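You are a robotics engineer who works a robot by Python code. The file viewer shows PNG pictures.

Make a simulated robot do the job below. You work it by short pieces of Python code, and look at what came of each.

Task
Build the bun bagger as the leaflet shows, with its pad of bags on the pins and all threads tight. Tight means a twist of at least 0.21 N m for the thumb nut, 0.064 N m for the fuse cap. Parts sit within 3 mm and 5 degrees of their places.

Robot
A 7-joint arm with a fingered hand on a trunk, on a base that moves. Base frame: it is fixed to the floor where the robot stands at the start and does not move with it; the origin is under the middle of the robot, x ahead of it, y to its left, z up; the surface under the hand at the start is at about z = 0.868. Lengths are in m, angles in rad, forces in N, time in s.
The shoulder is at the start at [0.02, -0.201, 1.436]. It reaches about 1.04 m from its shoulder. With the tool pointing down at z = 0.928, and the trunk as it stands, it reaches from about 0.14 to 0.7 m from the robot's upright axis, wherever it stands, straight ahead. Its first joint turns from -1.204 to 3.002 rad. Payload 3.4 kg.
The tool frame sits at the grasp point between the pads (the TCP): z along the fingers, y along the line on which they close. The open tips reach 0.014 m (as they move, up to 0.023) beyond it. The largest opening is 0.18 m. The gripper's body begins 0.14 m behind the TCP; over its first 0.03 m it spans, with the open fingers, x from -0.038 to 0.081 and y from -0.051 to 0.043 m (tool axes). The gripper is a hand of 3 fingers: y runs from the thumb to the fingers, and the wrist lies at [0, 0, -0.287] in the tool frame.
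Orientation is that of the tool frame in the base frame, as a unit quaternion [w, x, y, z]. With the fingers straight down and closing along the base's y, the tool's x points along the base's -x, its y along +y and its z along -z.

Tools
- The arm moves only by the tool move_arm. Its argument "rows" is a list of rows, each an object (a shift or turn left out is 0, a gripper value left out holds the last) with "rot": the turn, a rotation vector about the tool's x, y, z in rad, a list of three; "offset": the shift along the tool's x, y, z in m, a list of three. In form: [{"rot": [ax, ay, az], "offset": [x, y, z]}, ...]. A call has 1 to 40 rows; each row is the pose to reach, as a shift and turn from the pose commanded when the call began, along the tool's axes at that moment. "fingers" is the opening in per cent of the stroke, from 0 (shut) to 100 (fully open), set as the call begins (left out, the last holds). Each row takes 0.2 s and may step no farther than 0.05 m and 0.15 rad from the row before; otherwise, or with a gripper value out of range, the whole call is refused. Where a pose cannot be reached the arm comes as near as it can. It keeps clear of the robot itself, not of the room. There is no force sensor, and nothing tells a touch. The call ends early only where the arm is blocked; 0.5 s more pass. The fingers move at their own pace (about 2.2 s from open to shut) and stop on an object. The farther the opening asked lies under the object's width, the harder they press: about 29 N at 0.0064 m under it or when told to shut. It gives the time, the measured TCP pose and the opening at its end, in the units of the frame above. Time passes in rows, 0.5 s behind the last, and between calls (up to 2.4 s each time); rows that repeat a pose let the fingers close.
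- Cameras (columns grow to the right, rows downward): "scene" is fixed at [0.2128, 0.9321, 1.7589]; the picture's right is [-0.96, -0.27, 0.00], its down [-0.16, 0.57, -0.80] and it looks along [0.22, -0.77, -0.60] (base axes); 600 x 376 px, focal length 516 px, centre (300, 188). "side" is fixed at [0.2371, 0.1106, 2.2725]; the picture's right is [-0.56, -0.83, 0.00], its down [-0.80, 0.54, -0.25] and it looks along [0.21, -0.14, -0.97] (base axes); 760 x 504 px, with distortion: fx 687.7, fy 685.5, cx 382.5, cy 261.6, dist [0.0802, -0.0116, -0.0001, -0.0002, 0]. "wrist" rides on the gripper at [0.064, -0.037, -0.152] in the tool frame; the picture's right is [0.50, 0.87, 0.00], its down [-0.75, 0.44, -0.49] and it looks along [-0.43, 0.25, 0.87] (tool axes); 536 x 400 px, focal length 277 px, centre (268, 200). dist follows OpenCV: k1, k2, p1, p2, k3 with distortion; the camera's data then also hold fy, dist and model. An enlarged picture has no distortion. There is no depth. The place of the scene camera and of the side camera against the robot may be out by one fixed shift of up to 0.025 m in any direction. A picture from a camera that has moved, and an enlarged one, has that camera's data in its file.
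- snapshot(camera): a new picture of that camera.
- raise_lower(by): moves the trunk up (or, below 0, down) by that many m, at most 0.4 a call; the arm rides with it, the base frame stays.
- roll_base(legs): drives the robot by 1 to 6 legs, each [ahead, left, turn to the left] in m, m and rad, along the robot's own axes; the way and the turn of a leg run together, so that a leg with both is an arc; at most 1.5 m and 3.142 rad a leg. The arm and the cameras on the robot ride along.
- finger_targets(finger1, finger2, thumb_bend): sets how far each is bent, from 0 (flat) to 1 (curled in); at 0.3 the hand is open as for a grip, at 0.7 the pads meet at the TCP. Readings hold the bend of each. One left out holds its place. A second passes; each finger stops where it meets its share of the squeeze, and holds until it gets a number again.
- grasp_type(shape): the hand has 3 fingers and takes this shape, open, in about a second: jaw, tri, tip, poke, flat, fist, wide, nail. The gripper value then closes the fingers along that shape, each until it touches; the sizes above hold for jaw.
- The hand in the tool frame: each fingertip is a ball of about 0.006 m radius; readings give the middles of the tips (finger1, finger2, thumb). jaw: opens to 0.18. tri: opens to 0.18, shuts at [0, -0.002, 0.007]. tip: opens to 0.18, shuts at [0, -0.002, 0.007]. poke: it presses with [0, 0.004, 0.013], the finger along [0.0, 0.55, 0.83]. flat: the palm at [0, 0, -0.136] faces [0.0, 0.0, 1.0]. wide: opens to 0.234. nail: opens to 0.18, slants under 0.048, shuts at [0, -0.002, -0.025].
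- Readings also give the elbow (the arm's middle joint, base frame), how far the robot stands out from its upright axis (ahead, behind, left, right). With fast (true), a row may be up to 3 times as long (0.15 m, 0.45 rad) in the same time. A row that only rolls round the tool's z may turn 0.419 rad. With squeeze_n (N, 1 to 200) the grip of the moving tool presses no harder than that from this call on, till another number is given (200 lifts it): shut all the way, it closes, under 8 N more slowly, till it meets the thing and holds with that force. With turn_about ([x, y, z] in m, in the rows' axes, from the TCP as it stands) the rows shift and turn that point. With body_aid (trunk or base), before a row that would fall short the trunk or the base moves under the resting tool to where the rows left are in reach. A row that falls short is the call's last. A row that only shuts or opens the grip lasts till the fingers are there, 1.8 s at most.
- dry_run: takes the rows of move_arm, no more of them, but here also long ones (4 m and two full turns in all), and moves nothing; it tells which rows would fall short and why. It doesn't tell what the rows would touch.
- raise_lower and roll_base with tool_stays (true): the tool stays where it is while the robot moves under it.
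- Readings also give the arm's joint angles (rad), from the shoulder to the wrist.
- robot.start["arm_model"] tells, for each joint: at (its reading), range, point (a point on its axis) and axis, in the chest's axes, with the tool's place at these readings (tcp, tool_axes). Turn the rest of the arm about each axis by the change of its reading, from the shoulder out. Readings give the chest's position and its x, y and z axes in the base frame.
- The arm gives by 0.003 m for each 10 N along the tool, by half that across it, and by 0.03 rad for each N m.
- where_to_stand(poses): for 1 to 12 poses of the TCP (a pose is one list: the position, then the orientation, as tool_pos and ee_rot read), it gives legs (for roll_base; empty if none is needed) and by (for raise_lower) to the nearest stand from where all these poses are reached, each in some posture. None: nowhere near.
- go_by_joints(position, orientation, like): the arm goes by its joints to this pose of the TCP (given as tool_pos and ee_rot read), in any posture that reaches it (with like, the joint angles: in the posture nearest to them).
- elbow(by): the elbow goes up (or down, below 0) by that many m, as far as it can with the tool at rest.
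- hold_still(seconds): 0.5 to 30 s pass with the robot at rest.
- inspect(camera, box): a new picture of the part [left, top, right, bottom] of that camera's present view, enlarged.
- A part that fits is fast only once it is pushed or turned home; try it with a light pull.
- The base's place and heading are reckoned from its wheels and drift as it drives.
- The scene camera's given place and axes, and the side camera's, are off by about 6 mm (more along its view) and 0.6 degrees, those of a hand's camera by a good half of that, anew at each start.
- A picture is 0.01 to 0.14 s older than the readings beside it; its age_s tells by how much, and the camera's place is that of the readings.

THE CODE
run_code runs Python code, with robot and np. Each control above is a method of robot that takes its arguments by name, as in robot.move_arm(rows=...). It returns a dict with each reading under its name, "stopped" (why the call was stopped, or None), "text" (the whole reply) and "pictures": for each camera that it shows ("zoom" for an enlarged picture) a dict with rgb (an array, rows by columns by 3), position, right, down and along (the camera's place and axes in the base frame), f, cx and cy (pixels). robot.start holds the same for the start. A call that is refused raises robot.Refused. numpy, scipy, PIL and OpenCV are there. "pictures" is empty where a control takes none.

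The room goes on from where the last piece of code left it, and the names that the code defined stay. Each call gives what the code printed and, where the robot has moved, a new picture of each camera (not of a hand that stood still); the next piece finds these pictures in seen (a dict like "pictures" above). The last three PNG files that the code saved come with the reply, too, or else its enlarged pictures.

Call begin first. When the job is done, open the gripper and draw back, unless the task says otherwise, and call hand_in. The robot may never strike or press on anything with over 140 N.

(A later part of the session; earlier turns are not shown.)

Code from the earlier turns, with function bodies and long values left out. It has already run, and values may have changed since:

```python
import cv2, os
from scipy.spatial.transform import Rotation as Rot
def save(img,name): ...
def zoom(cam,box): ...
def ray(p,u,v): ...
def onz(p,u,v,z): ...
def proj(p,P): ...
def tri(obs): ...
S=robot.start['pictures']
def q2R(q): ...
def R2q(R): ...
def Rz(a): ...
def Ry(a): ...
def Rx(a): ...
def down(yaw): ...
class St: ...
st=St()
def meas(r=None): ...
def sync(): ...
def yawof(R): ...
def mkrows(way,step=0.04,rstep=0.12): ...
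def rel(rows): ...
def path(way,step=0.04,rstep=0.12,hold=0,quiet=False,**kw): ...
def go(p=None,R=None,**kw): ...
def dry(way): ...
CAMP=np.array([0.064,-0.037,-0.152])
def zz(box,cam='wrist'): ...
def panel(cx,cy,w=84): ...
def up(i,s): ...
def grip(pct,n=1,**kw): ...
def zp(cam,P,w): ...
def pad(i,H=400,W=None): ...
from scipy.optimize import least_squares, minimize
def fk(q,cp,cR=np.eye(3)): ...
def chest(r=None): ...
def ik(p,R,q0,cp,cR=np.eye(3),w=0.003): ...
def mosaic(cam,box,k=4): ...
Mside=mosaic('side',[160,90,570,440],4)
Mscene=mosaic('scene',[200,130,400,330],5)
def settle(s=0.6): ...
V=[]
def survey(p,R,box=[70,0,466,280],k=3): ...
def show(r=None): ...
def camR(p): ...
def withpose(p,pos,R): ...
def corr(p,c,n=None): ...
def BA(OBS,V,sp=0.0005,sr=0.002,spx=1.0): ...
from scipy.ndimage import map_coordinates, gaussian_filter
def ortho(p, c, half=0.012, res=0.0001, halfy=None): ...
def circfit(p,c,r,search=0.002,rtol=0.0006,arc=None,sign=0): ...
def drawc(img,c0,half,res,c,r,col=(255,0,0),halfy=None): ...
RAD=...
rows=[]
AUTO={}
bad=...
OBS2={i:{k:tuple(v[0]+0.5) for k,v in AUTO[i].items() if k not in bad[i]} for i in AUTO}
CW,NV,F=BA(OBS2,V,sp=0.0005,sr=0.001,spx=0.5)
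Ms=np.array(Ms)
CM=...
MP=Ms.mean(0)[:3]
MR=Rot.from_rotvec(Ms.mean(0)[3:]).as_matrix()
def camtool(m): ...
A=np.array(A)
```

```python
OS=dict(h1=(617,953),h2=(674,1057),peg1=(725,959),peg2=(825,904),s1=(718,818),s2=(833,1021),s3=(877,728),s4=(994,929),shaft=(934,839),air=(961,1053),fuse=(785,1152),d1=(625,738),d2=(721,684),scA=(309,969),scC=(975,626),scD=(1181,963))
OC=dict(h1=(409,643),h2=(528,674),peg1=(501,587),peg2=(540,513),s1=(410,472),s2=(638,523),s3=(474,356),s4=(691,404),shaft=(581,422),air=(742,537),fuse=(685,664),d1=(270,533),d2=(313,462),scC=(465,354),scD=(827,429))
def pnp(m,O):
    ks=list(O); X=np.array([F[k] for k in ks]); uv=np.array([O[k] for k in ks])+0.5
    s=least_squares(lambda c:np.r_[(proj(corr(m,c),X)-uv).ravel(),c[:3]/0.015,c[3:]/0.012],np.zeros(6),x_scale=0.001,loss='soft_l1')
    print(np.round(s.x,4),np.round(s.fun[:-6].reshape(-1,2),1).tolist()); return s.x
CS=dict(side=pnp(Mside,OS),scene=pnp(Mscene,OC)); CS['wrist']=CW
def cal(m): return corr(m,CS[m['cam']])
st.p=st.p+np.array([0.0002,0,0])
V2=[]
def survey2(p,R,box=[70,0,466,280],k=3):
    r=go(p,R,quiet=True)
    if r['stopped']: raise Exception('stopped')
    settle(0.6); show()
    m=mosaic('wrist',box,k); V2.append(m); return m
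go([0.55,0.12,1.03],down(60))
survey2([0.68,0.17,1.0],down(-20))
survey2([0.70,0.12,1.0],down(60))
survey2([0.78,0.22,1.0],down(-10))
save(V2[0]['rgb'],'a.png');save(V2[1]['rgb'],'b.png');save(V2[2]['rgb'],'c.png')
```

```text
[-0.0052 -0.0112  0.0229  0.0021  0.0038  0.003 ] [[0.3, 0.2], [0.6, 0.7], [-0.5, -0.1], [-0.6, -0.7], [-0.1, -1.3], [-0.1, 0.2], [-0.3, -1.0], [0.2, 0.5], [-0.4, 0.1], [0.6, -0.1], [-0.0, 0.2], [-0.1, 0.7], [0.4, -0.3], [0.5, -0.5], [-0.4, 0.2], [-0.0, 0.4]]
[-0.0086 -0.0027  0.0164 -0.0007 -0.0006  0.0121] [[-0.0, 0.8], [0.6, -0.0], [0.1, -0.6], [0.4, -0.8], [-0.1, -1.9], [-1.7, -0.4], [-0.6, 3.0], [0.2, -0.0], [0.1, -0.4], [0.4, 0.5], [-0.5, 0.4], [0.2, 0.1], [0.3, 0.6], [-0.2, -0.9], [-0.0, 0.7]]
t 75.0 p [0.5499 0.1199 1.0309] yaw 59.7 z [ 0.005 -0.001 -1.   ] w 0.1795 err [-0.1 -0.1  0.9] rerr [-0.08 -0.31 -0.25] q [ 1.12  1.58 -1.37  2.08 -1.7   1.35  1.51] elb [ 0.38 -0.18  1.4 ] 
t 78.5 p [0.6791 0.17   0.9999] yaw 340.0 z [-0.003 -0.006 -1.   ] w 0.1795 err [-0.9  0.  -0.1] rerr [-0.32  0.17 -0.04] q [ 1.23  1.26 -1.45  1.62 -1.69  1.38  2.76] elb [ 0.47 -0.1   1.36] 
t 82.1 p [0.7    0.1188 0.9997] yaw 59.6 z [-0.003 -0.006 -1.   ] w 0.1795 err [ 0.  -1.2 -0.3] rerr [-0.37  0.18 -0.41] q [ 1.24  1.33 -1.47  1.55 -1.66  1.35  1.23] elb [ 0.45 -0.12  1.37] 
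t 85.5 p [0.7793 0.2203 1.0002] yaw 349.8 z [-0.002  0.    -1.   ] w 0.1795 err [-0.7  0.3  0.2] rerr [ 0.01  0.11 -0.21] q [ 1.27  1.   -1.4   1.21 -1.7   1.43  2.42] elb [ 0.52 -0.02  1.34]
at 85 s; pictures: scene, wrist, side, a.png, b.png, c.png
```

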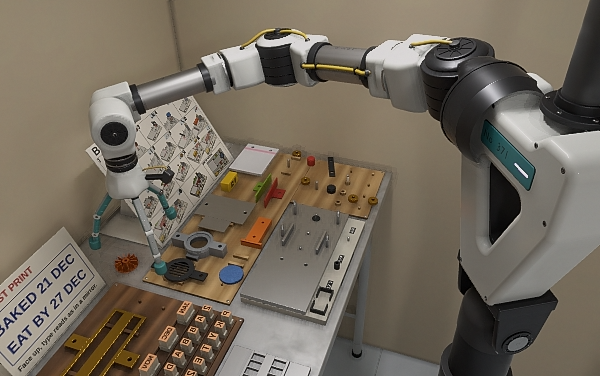

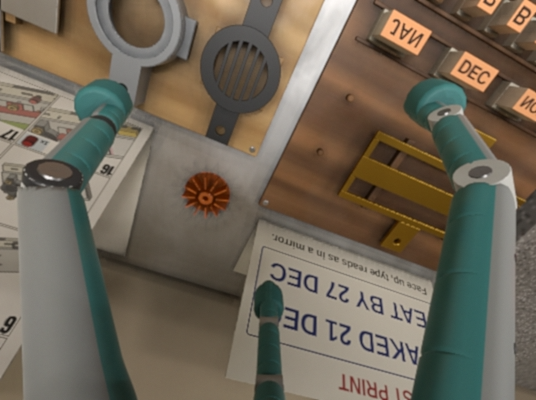

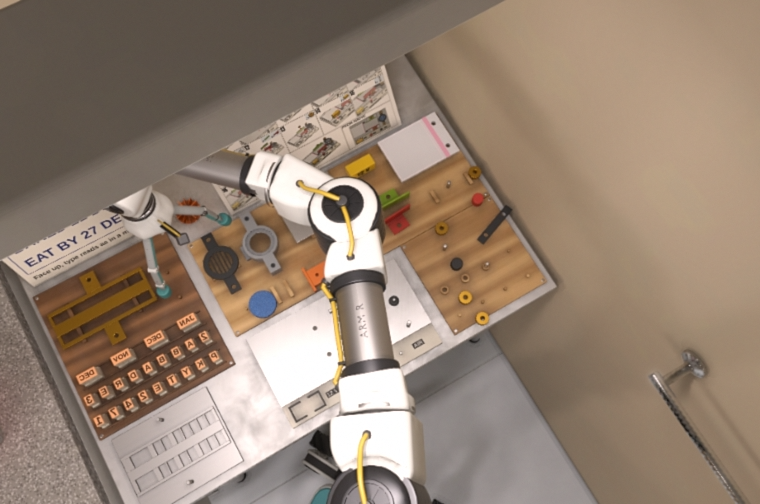

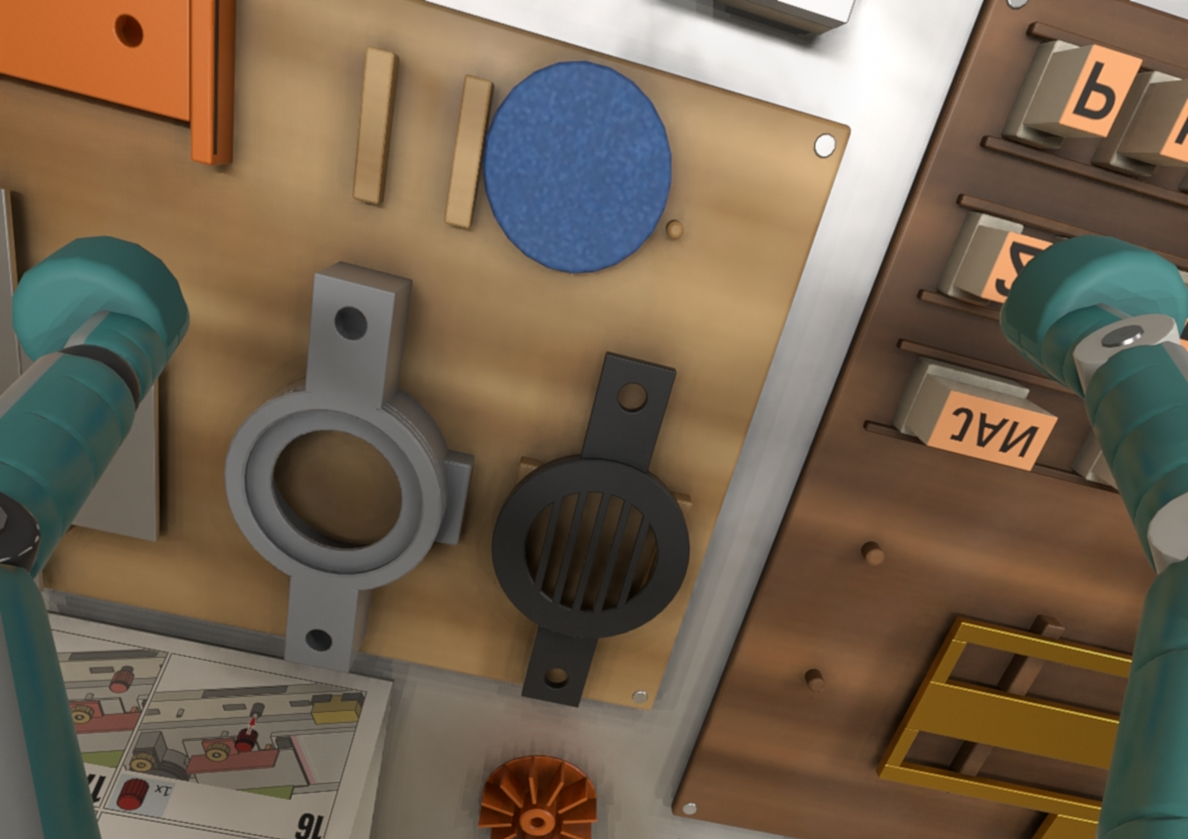

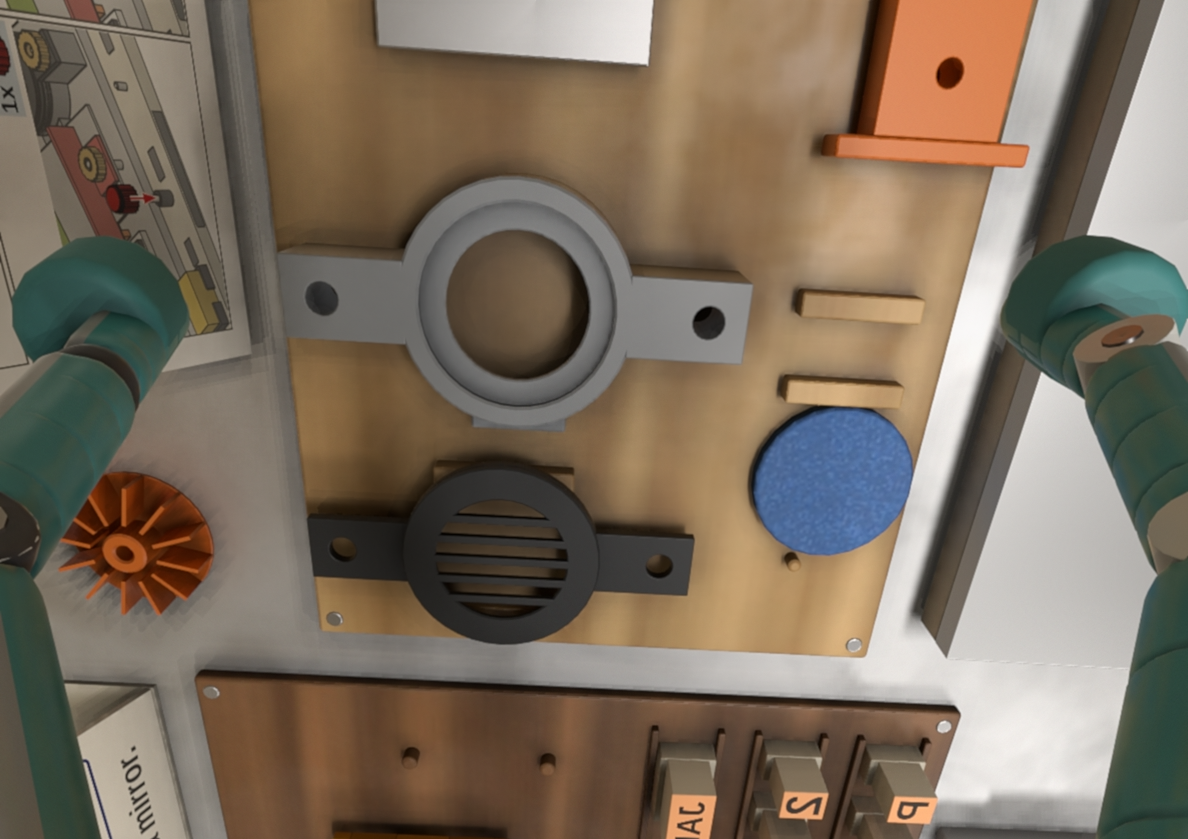

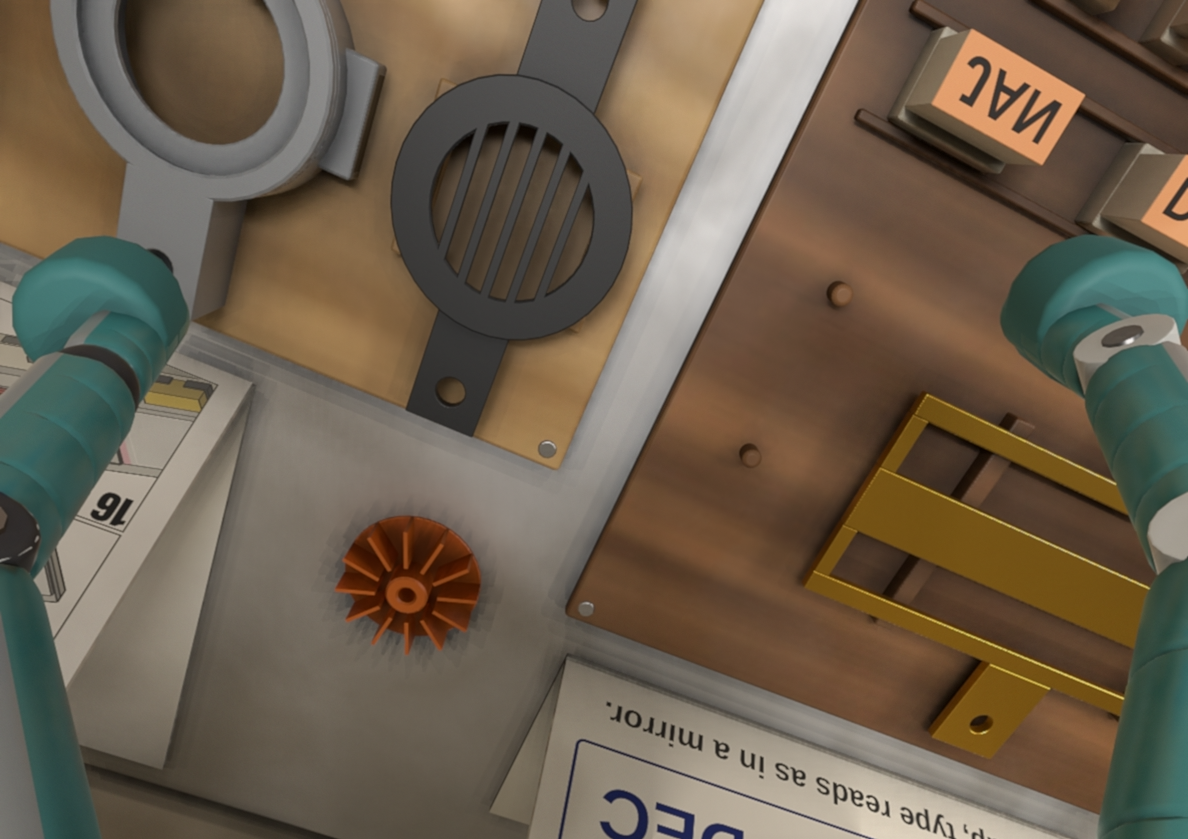

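```python
W2=[cal(m) for m in V2]; SD=cal(Mside); SC=cal(Mscene)
def T3(name,obs):
    X,res=tri([(p,u+.5,v+.5) for p,u,v in obs]); F[name]=X; print(name,np.round(X,4),[list(map(float,r)) for r in res]); return X
T3('hub',[(W2[0],537,821),(W2[1],124,553),(W2[2],406,594),(SD,109,479)])
T3('hoN',[(W2[0],350,322),(W2[1],708,322),(SD,450,701),(SC,99,580)])
T3('hoF',[(W2[0],318,639),(W2[1],322,297),(SD,346,514)])
T3('grN',[(W2[0],632,396),(W2[1],659,565),(SD,294,786)])
T3('grF',[(W2[0],556,678),(W2[1],343,549),(W2[2],451,391),(SD,193,598)])
T3('scA2',[(W2[0],824,145),(W2[1],853,645),(SD,309,969)])
T3('scE',[(W2[0],640,696),(W2[1],335,618),(W2[2],547,448),(SD,125,624)])
def circ3(views,c,r,zs,search=0.002,rtol=0.001,**kw):
    out=[]
    for z in zs:
        cs=[circfit(p,np.array([c[0],c[1],z]),r,search,rtol,**kw) for p in views]
        P=np.array([a[0] for a in cs]); print('z %.4f'%z,np.round(P[:,:2],4).tolist(),'r',[round(float(a[1])*1000,2) for a in cs],'s',[round(float(a[2]),2) for a in cs])
def ctri(views,c,r,search=0.002,rtol=0.001,it=2,**kw):
    c=np.array(c,float)
    for _ in range(it):
        cs=[circfit(p,c,r,search,rtol,**kw) for p in views]
        c,res=tri([(p,*proj(p,a[0])[0]) for p,a in zip(views,cs)]); r=np.mean([a[1] for a in cs]); search=min(search,0.0015)
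    print(np.round(c,4),'r',[round(float(a[1])*1000,2) for a in cs],[list(map(float,x)) for x in res]); return c,r
c=onz(SD,409,857,0.872); print(c)
F['filt'],rf=ctri([W2[0],W2[1],SD,SC],c,0.029,0.003,0.002)
hc=(F['hoN']+F['hoF'])/2; gc=(F['grN']+F['grF'])/2
save(np.vstack([np.hstack([ortho(p,hc,0.08,0.0003,0.05) for p in (W2[0],W2[1],W2[2],SD)]),np.hstack([ortho(p,gc,0.08,0.0003,0.05) for p in (W2[0],W2[1],W2[2],SD)])]),'a.png')
z=zp('wrist',F['hub'],90); z2=zp('scene',F['hub'],100); z3=zp('scene',(hc+gc)/2,100)
save(np.hstack([z['rgb'],pad(z2['rgb']),pad(z3['rgb'])]),'b.png')
```

```text
hub [0.8754 0.1769 0.8755] [[-0.9, -1.1], [0.6, 0.9], [-1.6, -1.2], [-2.2, -0.4]]
hoN [0.6662 0.0915 0.8942] [[-1.7, -2.6], [0.7, -0.6], [-1.4, -0.6], [-0.7, 0.6]]
hoF [0.7812 0.0837 0.8951] [[-1.6, -2.0], [0.1, 0.1], [-1.8, -0.5]]
grN [0.6772 0.181  0.8794] [[-1.3, -2.8], [-0.2, 0.1], [-1.7, -0.6]]
grF [0.7923 0.1732 0.8811] [[-0.8, -2.7], [0.0, 1.0], [-2.0, -1.4], [-2.7, -0.9]]
scA2 [0.5954 0.2246 0.8663] [[-1.5, -2.9], [-0.0, -0.4], [-2.1, -0.3]]
scE [0.8048 0.2102 0.8676] [[-1.1, -2.0], [-0.3, 1.3], [-1.1, -1.0], [-1.8, -0.5]]
[0.61445758 0.15151686 0.872     ]
[0.615  0.1519 0.8728] r [28.44, 28.39, 28.77, 28.39] [[-1.9, -4.9], [0.5, -0.5], [-2.1, -1.1], [-0.9, 0.9]]
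at 85 s; pictures: a.png, b.png
```

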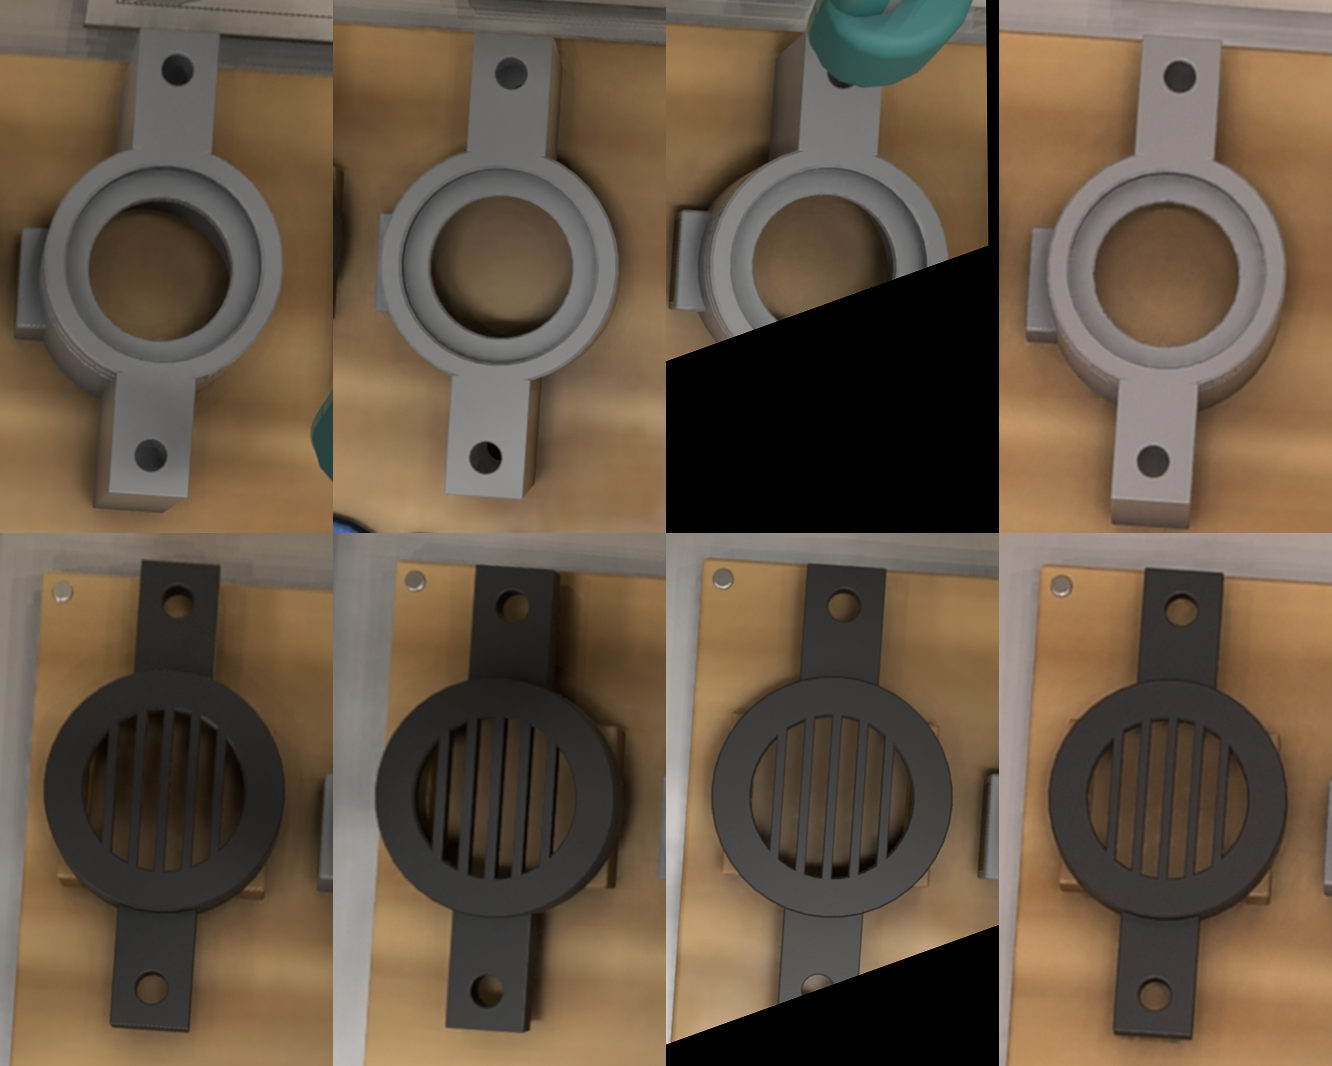

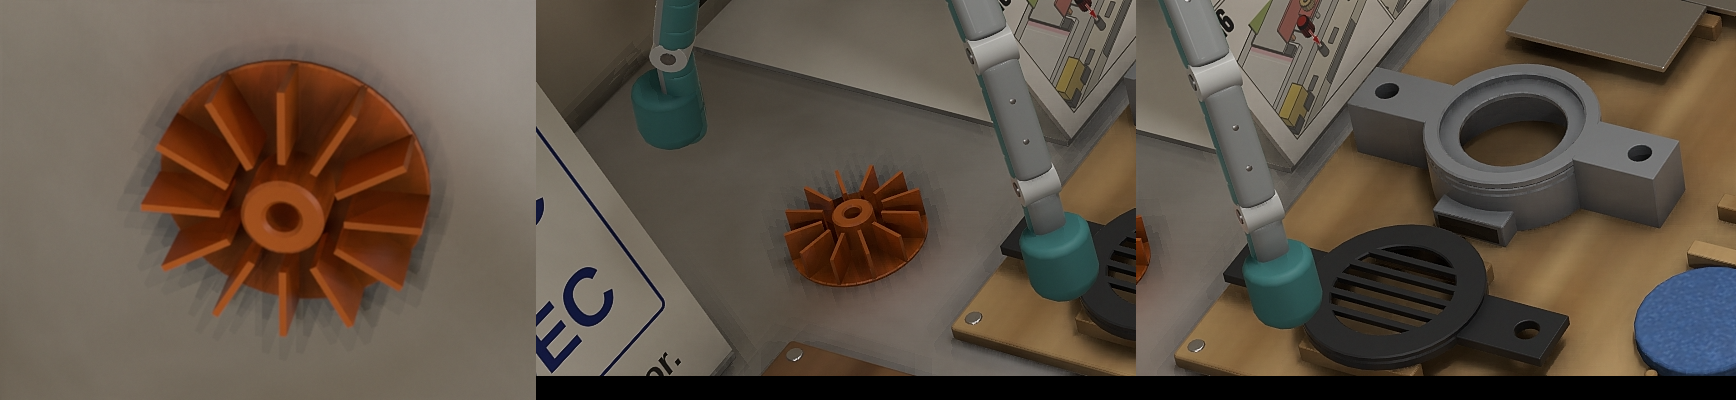

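```python
T3('lfBL',[(W2[0],391,680),(W2[1],251,356),(W2[2],254,382),(SD,286,499)])
T3('signB',[(W2[2],567,657),(W2[1],157,686)])
T3('trayT',[(W2[2],586,609),(W2[1],211,692),(W2[0],689,808),(SD,13,574)])
zs=mosaic('scene',[60,60,240,270],3); zsc=cal(zs); save(zs['rgb'],'a.png')
sc0=corr(S['scene'],CS['scene'])
def onplane(p,u,v,P,n):
    o,d=ray(p,u,v); return o+d*((P-o)@n)/(d@n)
UU=Rz(-4.5)@np.array([1,0,0.]); VV=Rz(-4.5)@np.array([0,1,0.])
print('leaflet TL',onplane(sc0,85,150,F['lfBL'],VV),'sign TR',onplane(sc0,64,227,F['signB'],VV))
zw=zp('wrist',F['hub'],90); zw['cam']='wrist'; zw=cal(zw)
for z in (0.863,0.864): print(circfit(zw,np.array([0.8754,0.1769,z]),0.024,0.002,0.002,arc=range(120,240,4)))
print(circfit(zw,F['hub'],0.007,0.001,0.001),circfit(zw,F['hub'],0.0027,0.001,0.001))
save(np.hstack([ortho(p,F['hub'],0.035,0.00015) for p in (zw,W2[1],SD)]),'b.png')
```

```text
lfBL [0.8178 0.1064 0.8645] [[0.3, -0.5], [0.2, -3.2], [-3.1, -1.0], [-3.6, 1.2]]
signB [0.8903 0.2477 0.86  ] [[0.9, -2.9], [-3.3, 0.9]]
trayT [0.8613 0.2449 0.8692] [[-1.5, -2.4], [0.4, 1.6], [-0.1, -1.3], [-2.0, -1.6]]
leaflet TL [0.97028375 0.0944342  1.1220409 ] sign TR [0.95310881 0.24270856 1.01862004]
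(array([0.87208209, 0.17689768, 0.863     ]), np.float64(0.02388923175503235), np.float64(1.4882279634475708))
(array([0.87337388, 0.1781945 , 0.864     ]), np.float64(0.02451568493521815), np.float64(1.055229902267456))
(array([0.876016  , 0.17769199, 0.87545712]), np.float64(0.007998882595425708), np.float64(1.9247756004333496)) (array([0.87533247, 0.17787311, 0.87545712]), np.float64(0.0028175302980338324), np.float64(1.3644517660140991))
at 85 s; pictures: a.png, b.png
```

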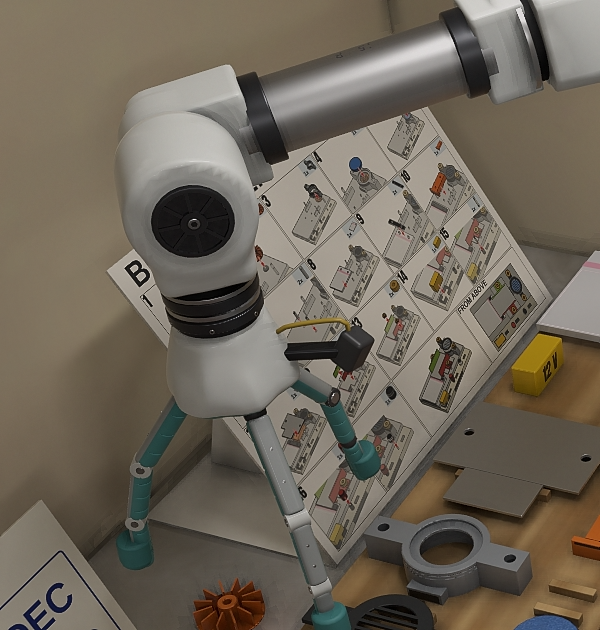

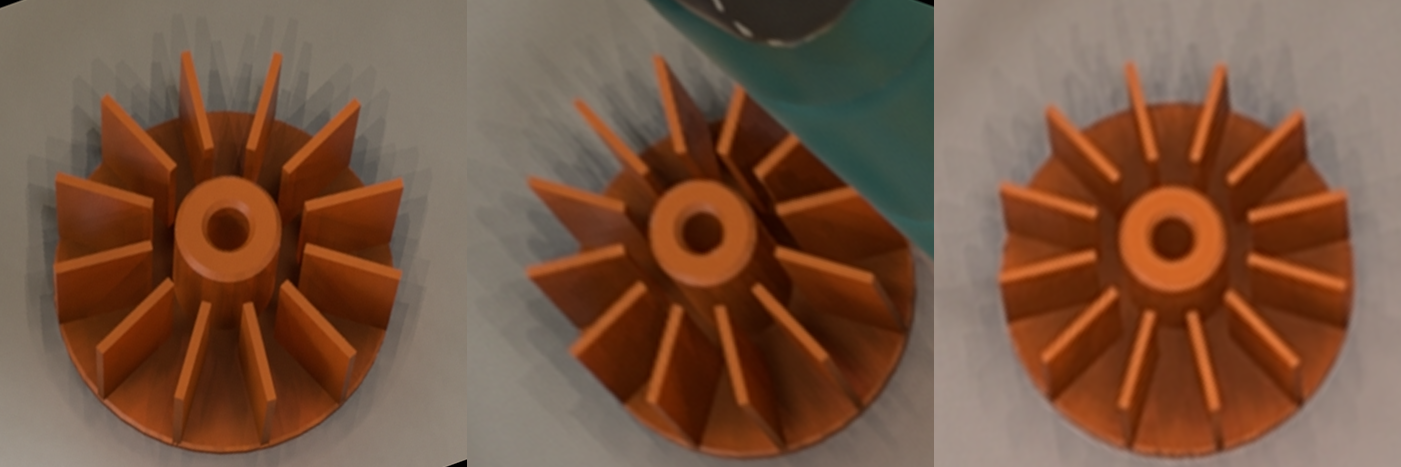

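```python
ML=[m for m in V+V2]
def updM():
    global MP,MR
    A=np.array([np.r_[m['tool'][1].T@(m['position']-m['tool'][0]),Rot.from_matrix(m['tool'][1].T@camR(m)).as_rotvec()] for m in ML])
    a=A.mean(0); MR=Rot.from_rotvec(a[3:]).as_matrix(); MP=np.clip(a[:3],CAMP-0.0005,CAMP+0.0005); return a
print(updM(),MP)
def look(P=None,w=134,cam='wrist',keep=True):
    z=zp(cam,st.p if P is None else np.array(P,float),w); z['cam']=cam; z['tool']=meas()
    c=cal(z)
    if cam=='wrist':
        c['tp'],c['tR']=camtool(z)
        if keep and np.linalg.norm(z['tool'][0]-ML[-1]['tool'][0])>0.002: ML.append({k:v for k,v in z.items() if k!='rgb'})
    return c
def terr(c): print('camera-derived tool',np.round(c['tp'],4),'minus cmd',np.round((c['tp']-st.p)*1000,2),np.round(np.degrees(Rot.from_matrix(c['tR']@st.R.T).as_rotvec()),2))
def pct(w): return w/0.18*100
IMP=np.array([0.8754,0.1775,0.8755])
dry([(IMP+[0,0,0.05],down(-32)),(IMP,down(-32))])
grip(pct(0.070),1)
go([0.80,0.20,0.97],down(-32))
go(IMP+[-0.01,0.003,0.05],step=0.03); settle()
c=look(IMP,134); terr(c)
h,rr,s=circfit(c,IMP,0.0028,0.002,0.0005); print(h,rr,s, circfit(c,IMP,0.0078,0.002,0.0005))
save(np.hstack([c['rgb'],pad(look(IMP+[0,0,0.05],150,'scene')['rgb'])]),'a.png')
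```

```text
[ 0.06454322 -0.03762705 -0.15163872 -0.46670414 -0.27002212  1.02304449] [ 0.0645     -0.0375     -0.15163872]
every row is in reach
fingertips at the last pose, as now bent (base frame): [[0.83, 0.261, 0.868], [0.971, 0.173, 0.868], [0.824, 0.095, 0.868]]
t 89.1 p [0.8001 0.1985 0.9695] yaw 328.0 z [-0.001 -0.002 -1.   ] w 0.0696 err [ 0.1 -1.5 -0.5] rerr [-0.11  0.03 -0.05] q [ 1.22  0.98 -1.4   1.09 -1.7   1.38  2.71] elb [ 0.52 -0.01  1.33] 
t 90.2 p [0.8665 0.1792 0.924 ] yaw 328.1 z [-0.001 -0.004 -1.   ] w 0.0696 err [ 1.1 -1.3 -1.5] rerr [-0.22  0.06  0.06] q [ 1.2   0.78 -1.38  0.62 -1.67  1.32  2.42] elb [0.54 0.05 1.31] 
camera-derived tool [0.867  0.1791 0.9252] minus cmd [ 1.65 -1.43 -0.34] [-0.23 -0.06  0.13]
[0.87710236 0.17722147 0.8755    ] 0.0032140692660858152 1.8039097785949707 (array([0.87709491, 0.17722574, 0.8755    ]), np.float64(0.007982108405162487), np.float64(1.7646774053573608))
at 91 s; pictures: scene, wrist, side, a.png
```

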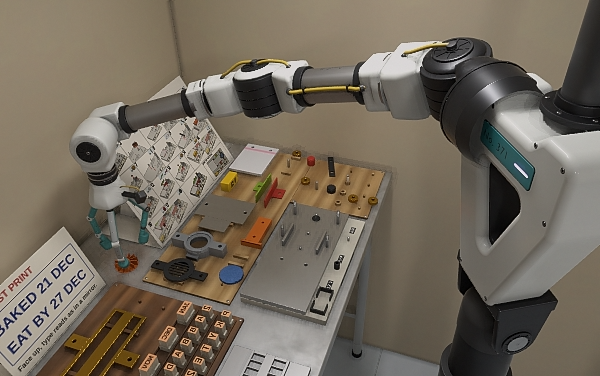

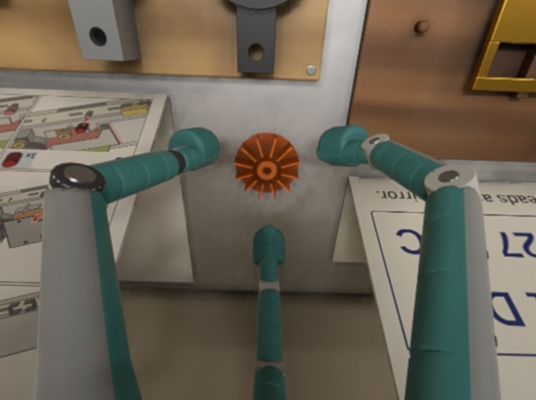

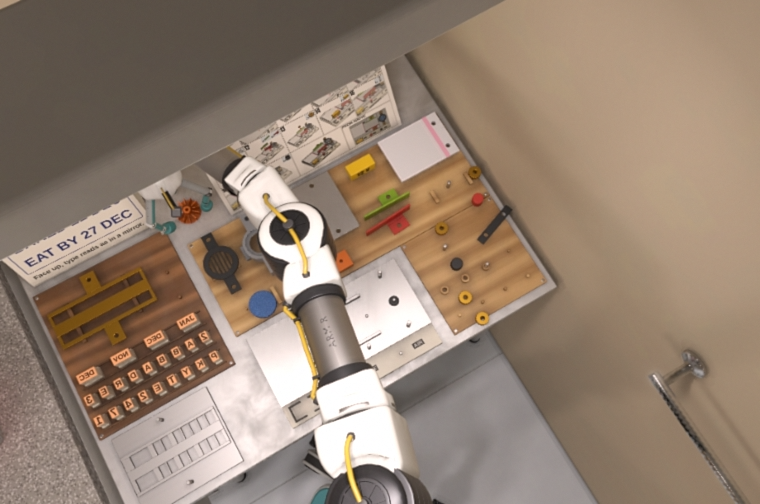

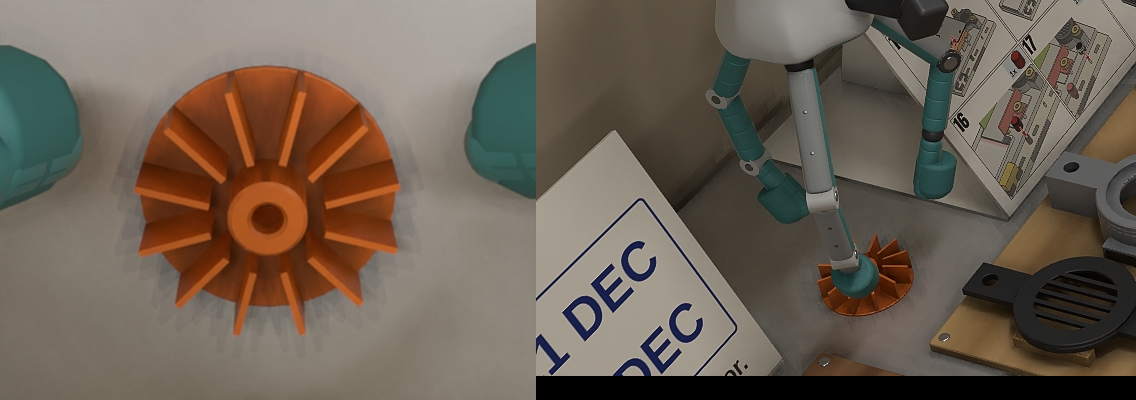

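```python
tgt=st.p+(h-c['tp']); tgt[2]=0.8765; print(tgt)
go([tgt[0],tgt[1],0.905],step=0.015,quiet=True)
go(tgt,step=0.008); settle()
c=look(IMP,180); terr(c)
h,rr,s=circfit(c,IMP,0.0032,0.003,0.0005); print(h,h-c['tp'])
save(np.hstack([c['rgb'],pad(look(IMP+[0,0,0.02],100,'scene')['rgb'])]),'a.png')
```

```text
[0.87545661 0.17865272 0.8765    ]
t 93.5 p [0.8761 0.1762 0.8758] yaw 328.1 z [-0.001 -0.004 -1.   ] w 0.0696 err [ 0.6 -2.5 -0.7] rerr [-0.22  0.06  0.09] q [ 1.15  0.65 -1.36  0.36 -1.65  1.24  2.28] elb [0.54 0.1  1.28] 
camera-derived tool [0.8781 0.1767 0.8764] minus cmd [ 2.61 -1.96 -0.14] [-0.19  0.    0.22]
[0.87739179 0.17650958 0.8755    ] [-0.00067627 -0.00018756 -0.0008635 ]
at 94 s; pictures: scene, wrist, side, a.png
```

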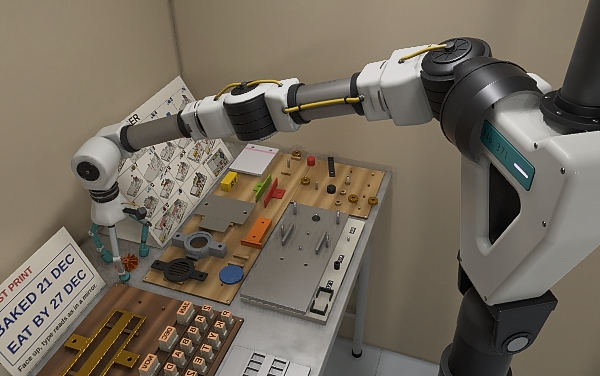

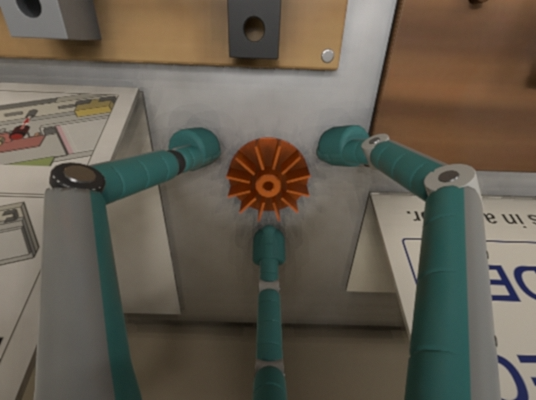

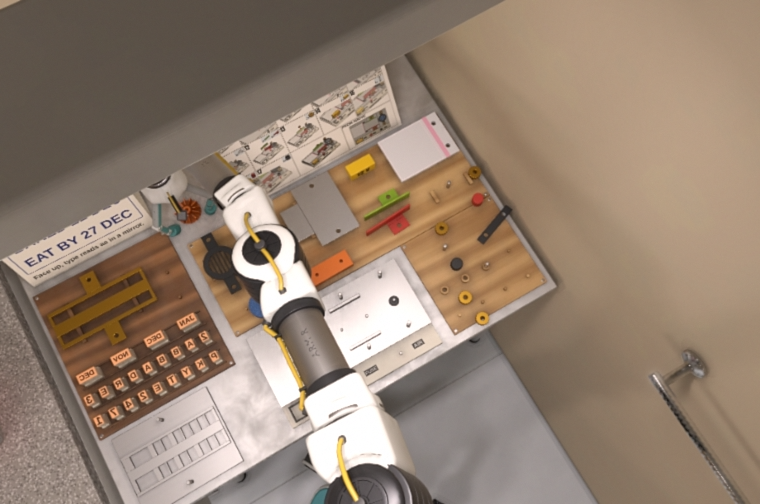

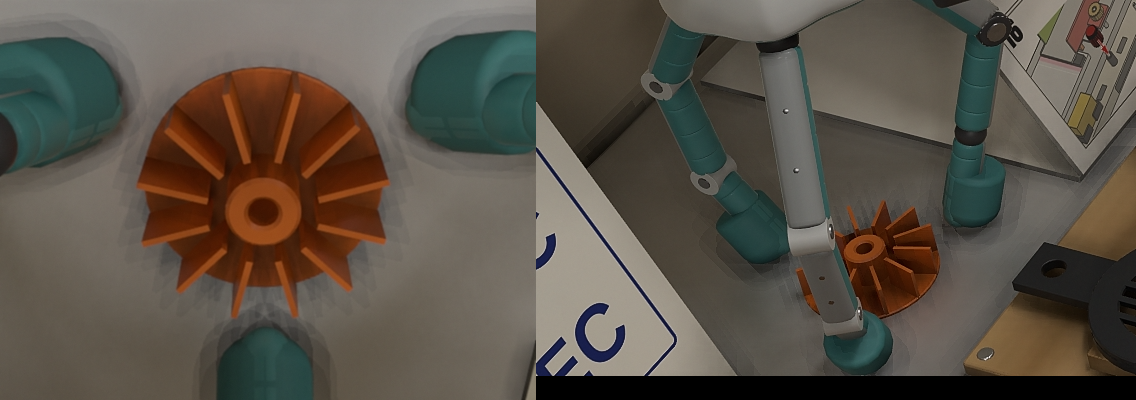

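```python
def fing(r=None):
    r=r or st.r; print('w',r['width'],'bend',r['bend'],'tips',r['fingertips'])
r=grip(0,1,squeeze_n=8); fing(); r=settle(0.8); fing()
c=look(IMP,180); terr(c); a=c['rgb']
h,rr,s=circfit(c,IMP,0.0032,0.003,0.0005); print(h,h-c['tp'])
go(st.p+[-0.002,0,0.02],step=0.006); settle(); fing()
c=look(st.p,180); terr(c)
h,rr,s=circfit(c,c['tp']+[0,0,-0.0009],0.0032,0.003,0.0005); print(h,h-c['tp'])
save(np.hstack([a,c['rgb'],pad(look(st.p,100,'scene')['rgb'])]),'a.png')
```

```text
w 0.0485 bend [0.59, 0.59, 0.59] tips [[0.0257, 0.0154, 0.0071], [-0.0258, 0.0164, 0.0071], [0.0001, -0.029, 0.0077]]
w 0.0485 bend [0.59, 0.59, 0.59] tips [[0.0257, 0.0154, 0.0071], [-0.0271, 0.015, 0.0068], [0.0001, -0.029, 0.0077]]
camera-derived tool [0.8782 0.1766 0.8764] minus cmd [ 2.71 -2.07 -0.14] [-0.19  0.    0.21]
[0.87852849 0.17739522 0.8755    ] [ 0.0003607   0.00080975 -0.00086356]
t 97.8 p [0.8732 0.1785 0.8962] yaw 328.1 z [ 0.    -0.006 -1.   ] w 0.0485 err [-0.3 -0.2 -0.3] rerr [-0.36 -0.02  0.09] q [ 1.17  0.71 -1.37  0.48 -1.66  1.27  2.34] elb [0.54 0.08 1.3 ] 
w 0.0485 bend [0.59, 0.59, 0.59] tips [[0.0257, 0.0154, 0.0071], [-0.0271, 0.015, 0.0068], [0.0001, -0.029, 0.0077]]
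camera-derived tool [0.8752 0.1786 0.8965] minus cmd [ 1.79 -0.06 -0.04] [-0.19  0.09  0.13]
[0.87559473 0.17939571 0.89555684] [ 0.00034755  0.00079916 -0.0009    ]
at 98 s; pictures: scene, wrist, side, a.png
```

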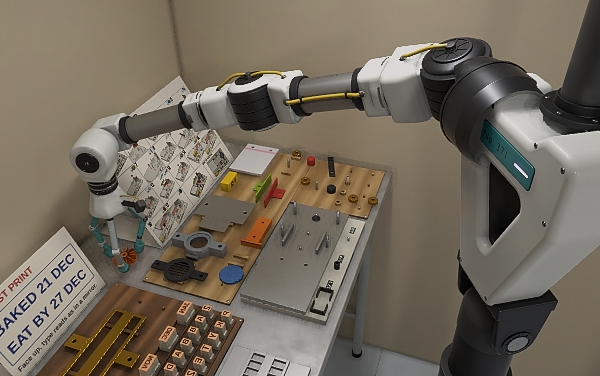

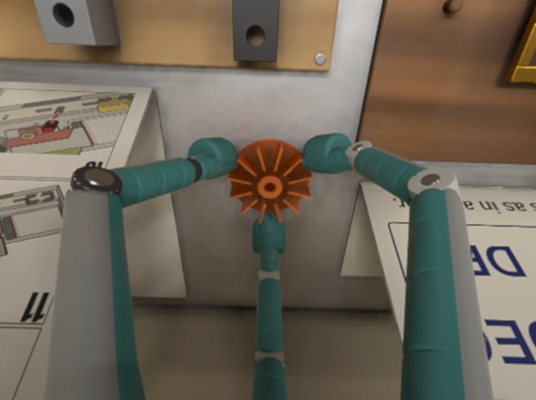

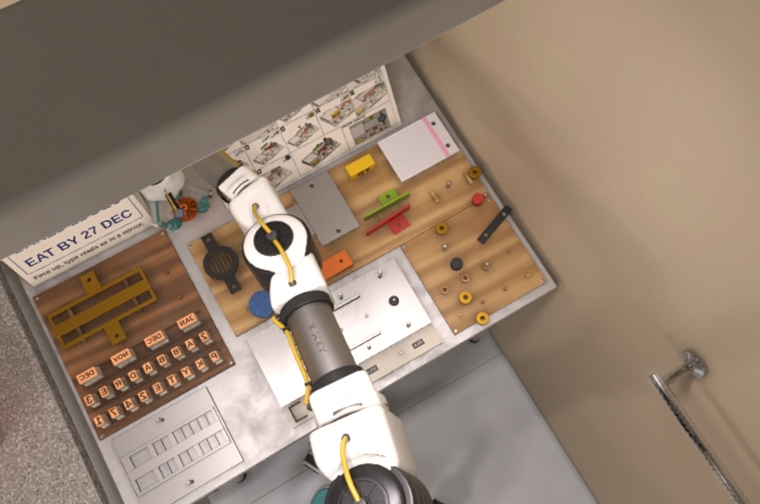

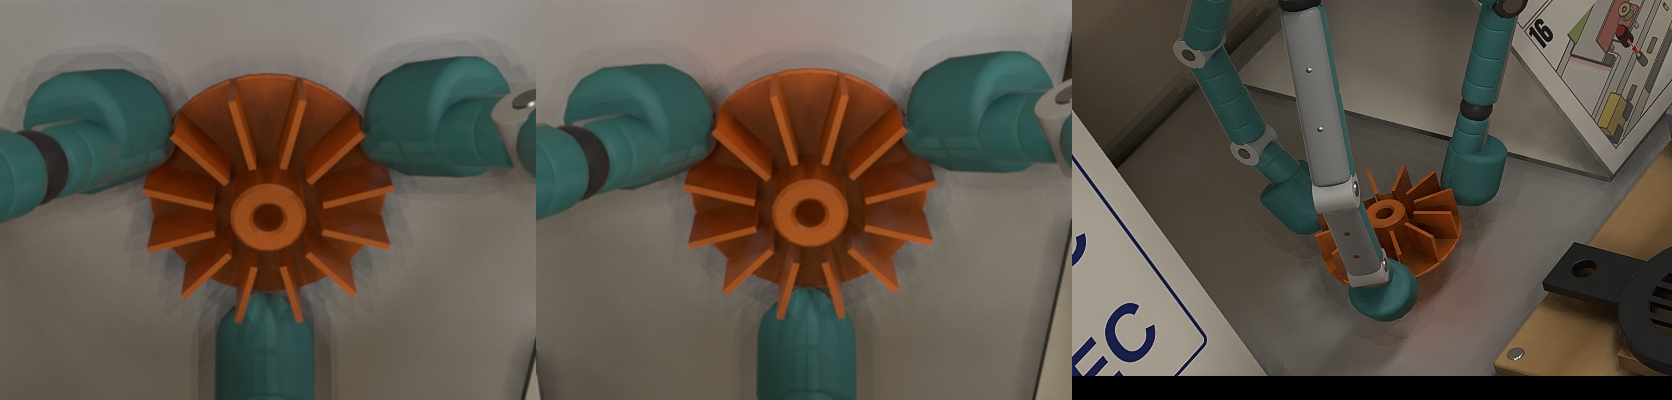

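```python
HOFF=c['tR'].T@(h-c['tp']); print(HOFF)
go([0.85,0.19,0.97],step=0.02,quiet=True)
go([0.70,0.17,0.99],down(20),quiet=True)
W1=[corr(m,CW,NV[i]) for i,m in enumerate(V)]
T3('AIR',[(W1[3],699,610),(W1[4],893,327),(W1[2],250,512),(W1[1],574,768)])
T3('FUSE',[(W1[3],437,591),(W1[4],742,570),(W1[5],856,273),(W1[2],323,256),(W1[0],996,494)])
T3('V12',[(W1[3],220,576),(W1[4],646,721),(W1[5],995,449),(W1[0],792,573),(W1[1],289,461)])
RES=0.00015
def gray(i): return cv2.GaussianBlur(cv2.cvtColor(np.ascontiguousarray(i),cv2.COLOR_RGB2GRAY).astype(np.float32),(0,0),1.5)
TP={}
def mktemp(name,p,hx,hy): TP[name]=(gray(ortho(p,F[name],hx,RES,hy)),hx,hy)
def tmatch(p,name,srch=0.0045):
    t,hx,hy=TP[name]; im=gray(ortho(p,F[name],hx+srch,RES,hy+srch))
    m=cv2.matchTemplate(im,t,cv2.TM_CCOEFF_NORMED); i,j=np.unravel_index(np.argmax(m),m.shape); s=m[i,j]
    if not(0<i<m.shape[0]-1 and 0<j<m.shape[1]-1): return F[name],0
    di=0.5*(m[i-1,j]-m[i+1,j])/(m[i-1,j]-2*s+m[i+1,j]); dj=0.5*(m[i,j-1]-m[i,j+1])/(m[i,j-1]-2*s+m[i,j+1])
    return F[name]-np.array([(i+di-(m.shape[0]-1)/2)*RES,(j+dj-(m.shape[1]-1)/2)*RES,0]),float(s)
for n,hy in (('AIR',0.015),('FUSE',0.018),('V12',0.0165)):
    mktemp(n,W1[4] if n=='AIR' else W1[5],0.0075,hy)
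    ob=[]
    for i,p in enumerate(W1):
        c_,s=tmatch(p,n)
        if s>0.85: ob.append((p,*proj(p,c_)[0]))
    X,res=tri(ob); print(n,np.round(F[n],4),np.round(X,4),len(ob),[list(map(float,r)) for r in res]); F[n]=X
    TP[n]=(np.mean([gray(ortho(p,X,0.0075,RES,hy)) for p,_,_ in ob],0),0.0075,hy)
save(np.hstack([TP[n][0] for n in TP]),'a.png')
go([0.50,-0.04,0.98],down(115.5))
```

```text
[0.00012723 0.00086537 0.00089688]
AIR [ 0.3693 -0.0639  0.8791] [[0.3, 0.0], [-0.3, 0.2], [-0.2, 0.4], [-0.3, -0.3]]
FUSE [0.3777 0.0437 0.8784] [[-0.1, 0.2], [-0.5, 0.2], [0.3, 0.1], [-1.7, 0.5], [-0.7, -1.1]]
V12 [0.3851 0.1301 0.8787] [[0.6, -0.7], [0.5, 0.6], [-0.1, 0.3], [0.0, -0.2], [-0.3, 0.1]]
AIR [ 0.3693 -0.0639  0.8791] [ 0.3695 -0.064   0.8795] 6 [[-0.2, -0.3], [0.1, 0.3], [-0.1, -0.1], [-0.2, -0.1], [0.0, 0.0], [0.4, 0.2]]
FUSE [0.3777 0.0437 0.8784] [0.3778 0.0434 0.8793] 8 [[0.7, 0.2], [-0.1, -0.5], [-0.2, 0.0], [-0.1, -0.1], [-0.1, 0.1], [-0.2, -0.1], [-0.2, -0.1], [0.1, 0.2]]
V12 [0.3851 0.1301 0.8787] [0.385  0.1297 0.8794] 7 [[0.3, 0.3], [0.3, -0.4], [-0.0, -0.1], [-0.1, 0.1], [0.2, -0.2], [-0.3, -0.1], [0.3, 0.1]]
t 105.7 p [ 0.4993 -0.0408  0.9803] yaw 115.2 z [ 0. -0. -1.] w 0.0488 err [-0.7 -0.8  0.3] rerr [ 0.   -0.   -0.34] q [ 0.99  1.95 -1.57  2.03 -1.63  0.99  0.12] elb [ 0.26 -0.22  1.47]
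at 106 s; pictures: scene, wrist, side, a.png
```

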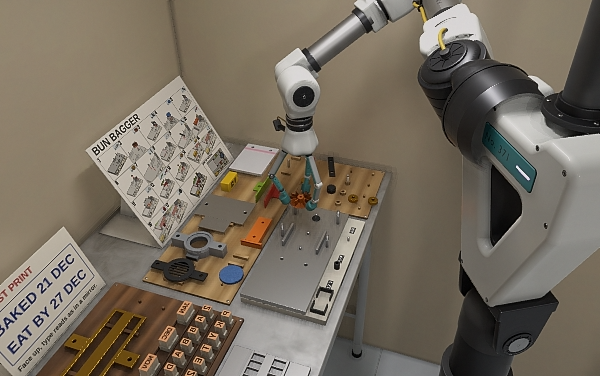

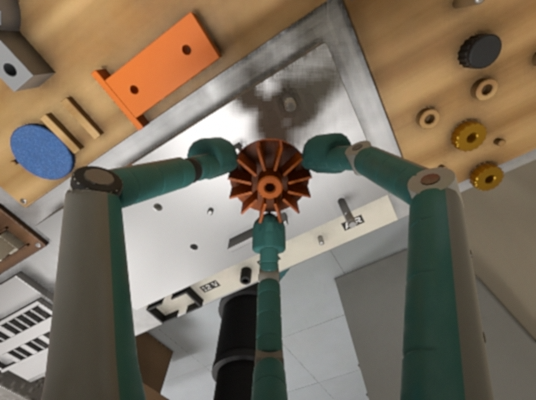

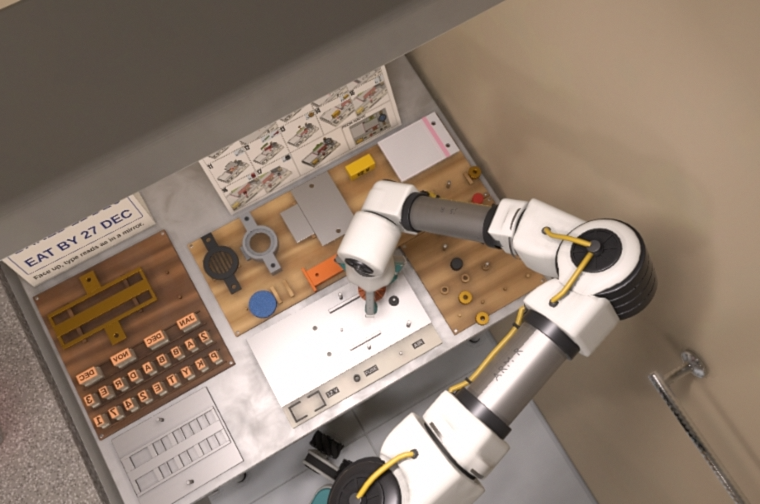

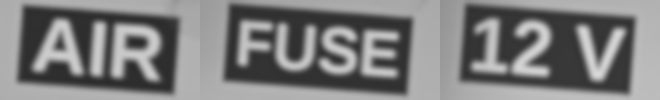

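```python
F['boss'],rb=ctri([W1[i] for i in (1,2,3,4,5,7,8)],[0.4666,-0.0709,0.8925],0.0107,0.0015,0.001,it=2)
for k in ('s3','s4','s1','s2'):
    ctri([W1[i] for i in {'s3':(4,5,8),'s4':(3,4,5,7,8),'s1':(0,3,4,8),'s2':(1,2,3,4,5,7,8)}[k]],F[k],0.0033,0.0008,0.0003,it=1)
def loc(p,names,verbose=True):
    es=[]
    H,W=p['rgb'].shape[:2]
    for n in names:
        uv=proj(p,F[n])[0]
        if not(10<uv[0]<W-10 and 10<uv[1]<H-10): continue
        if n in TP: c_,s=tmatch(p,n); ok=s>0.85
        else:
            c_,r_,s=circfit(p,F[n],RAD[n],0.003,0.0003); ok=s>0.9 and abs(r_-RAD[n])<0.00029
        if verbose: print('  ',n,np.round((c_-F[n])[:2]*1000,2),'s %.2f'%s,'' if ok else 'bad')
        if ok: es.append(c_-F[n])
    return np.median(es,0) if es else None
RAD.update(h1=0.0045,h2=0.0045,d1=0.0035,d2=0.0035)
def wm(box=[70,0,466,330],k=3):
    z=mosaic('wrist',box,k); c=cal(z); c['tp'],c['tR']=camtool(z); return c
SH=F['boss'].copy()
go([SH[0],SH[1],0.95],quiet=True)
go([SH[0],SH[1],0.928],step=0.01); settle()
c=wm(); terr(c)
e=loc(c,['AIR','FUSE','V12','h1','h2','s4','s2','s1','peg1','peg2','air','scC','scD','d1','d2']); print(e)
save(c['rgb'],'a.png'); save(look(SH+[0,0,0.02],100,'scene')['rgb'],'b.png')
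```

```text
[ 0.4669 -0.0714  0.8919] r [11.05, 10.98, 10.88, 10.68, 10.83, 10.96, 10.94] [[-0.4, 0.0], [-0.2, 0.0], [-0.0, -0.1], [-0.5, -0.4], [-0.3, 0.0], [0.1, 0.1], [-0.1, 0.0]]
[ 0.5313 -0.0789  0.9209] r [3.36, 3.11, 3.0] [[-14.2, -19.1], [-8.5, -2.1], [-15.8, 55.1]]
[ 0.4089 -0.0667  0.933 ] r [3.21, 3.0, 3.06, 3.27, 3.19] [[0.4, -0.1], [-0.2, 0.7], [0.6, -0.3], [0.2, -0.4], [0.0, -0.2]]
[0.5315 0.0136 0.9296] r [3.0, 3.06, 3.25, 3.29] [[0.3, -0.8], [-0.4, 0.3], [0.7, 0.3], [-0.3, -0.9]]
[0.4163 0.0227 0.9297] r [3.29, 3.28, 3.0, 3.25, 3.3, 3.0, 3.11] [[0.7, 0.4], [-0.6, -1.3], [-0.6, 0.3], [0.5, -0.1], [-1.7, 0.5], [0.0, 0.4], [-0.2, -0.3]]
t 107.5 p [ 0.4662 -0.0722  0.9265] yaw 115.2 z [ 0. -0. -1.] w 0.0488 err [-0.7 -0.8 -1.5] rerr [ 0.   -0.   -0.34] q [ 0.93  1.96 -1.72  1.99 -1.67  0.8   0.09] elb [ 0.26 -0.22  1.47] 
camera-derived tool [ 0.4663 -0.0721  0.929 ] minus cmd [-0.56 -0.62  0.98] [ 0.    0.02 -0.25]
   AIR [-1.  -0.5] s 0.82 bad
   FUSE [-1.12 -0.08] s 0.93 
   V12 [-1.12  0.16] s 0.99 
   h1 [ 1.92 -1.68] s 0.40 bad
   h2 [-1.19  0.16] s 2.34 
   s4 [-1.16 -0.59] s 1.52 bad
   s2 [-1.12  0.07] s 2.11 
   s1 [-1.84  3.43] s 0.89 bad
   peg1 [-1.03  0.31] s 1.85 
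   peg2 [-1.01  0.14] s 1.94 
   air [-1.63  0.09] s 1.62 
   scD [-0.85 -0.53] s 1.46 
   d2 [-0.6  -0.23] s 2.74 
[-0.00111687  0.00009089  0.        ]
at 108 s; pictures: scene, wrist, side, a.png, b.png
```

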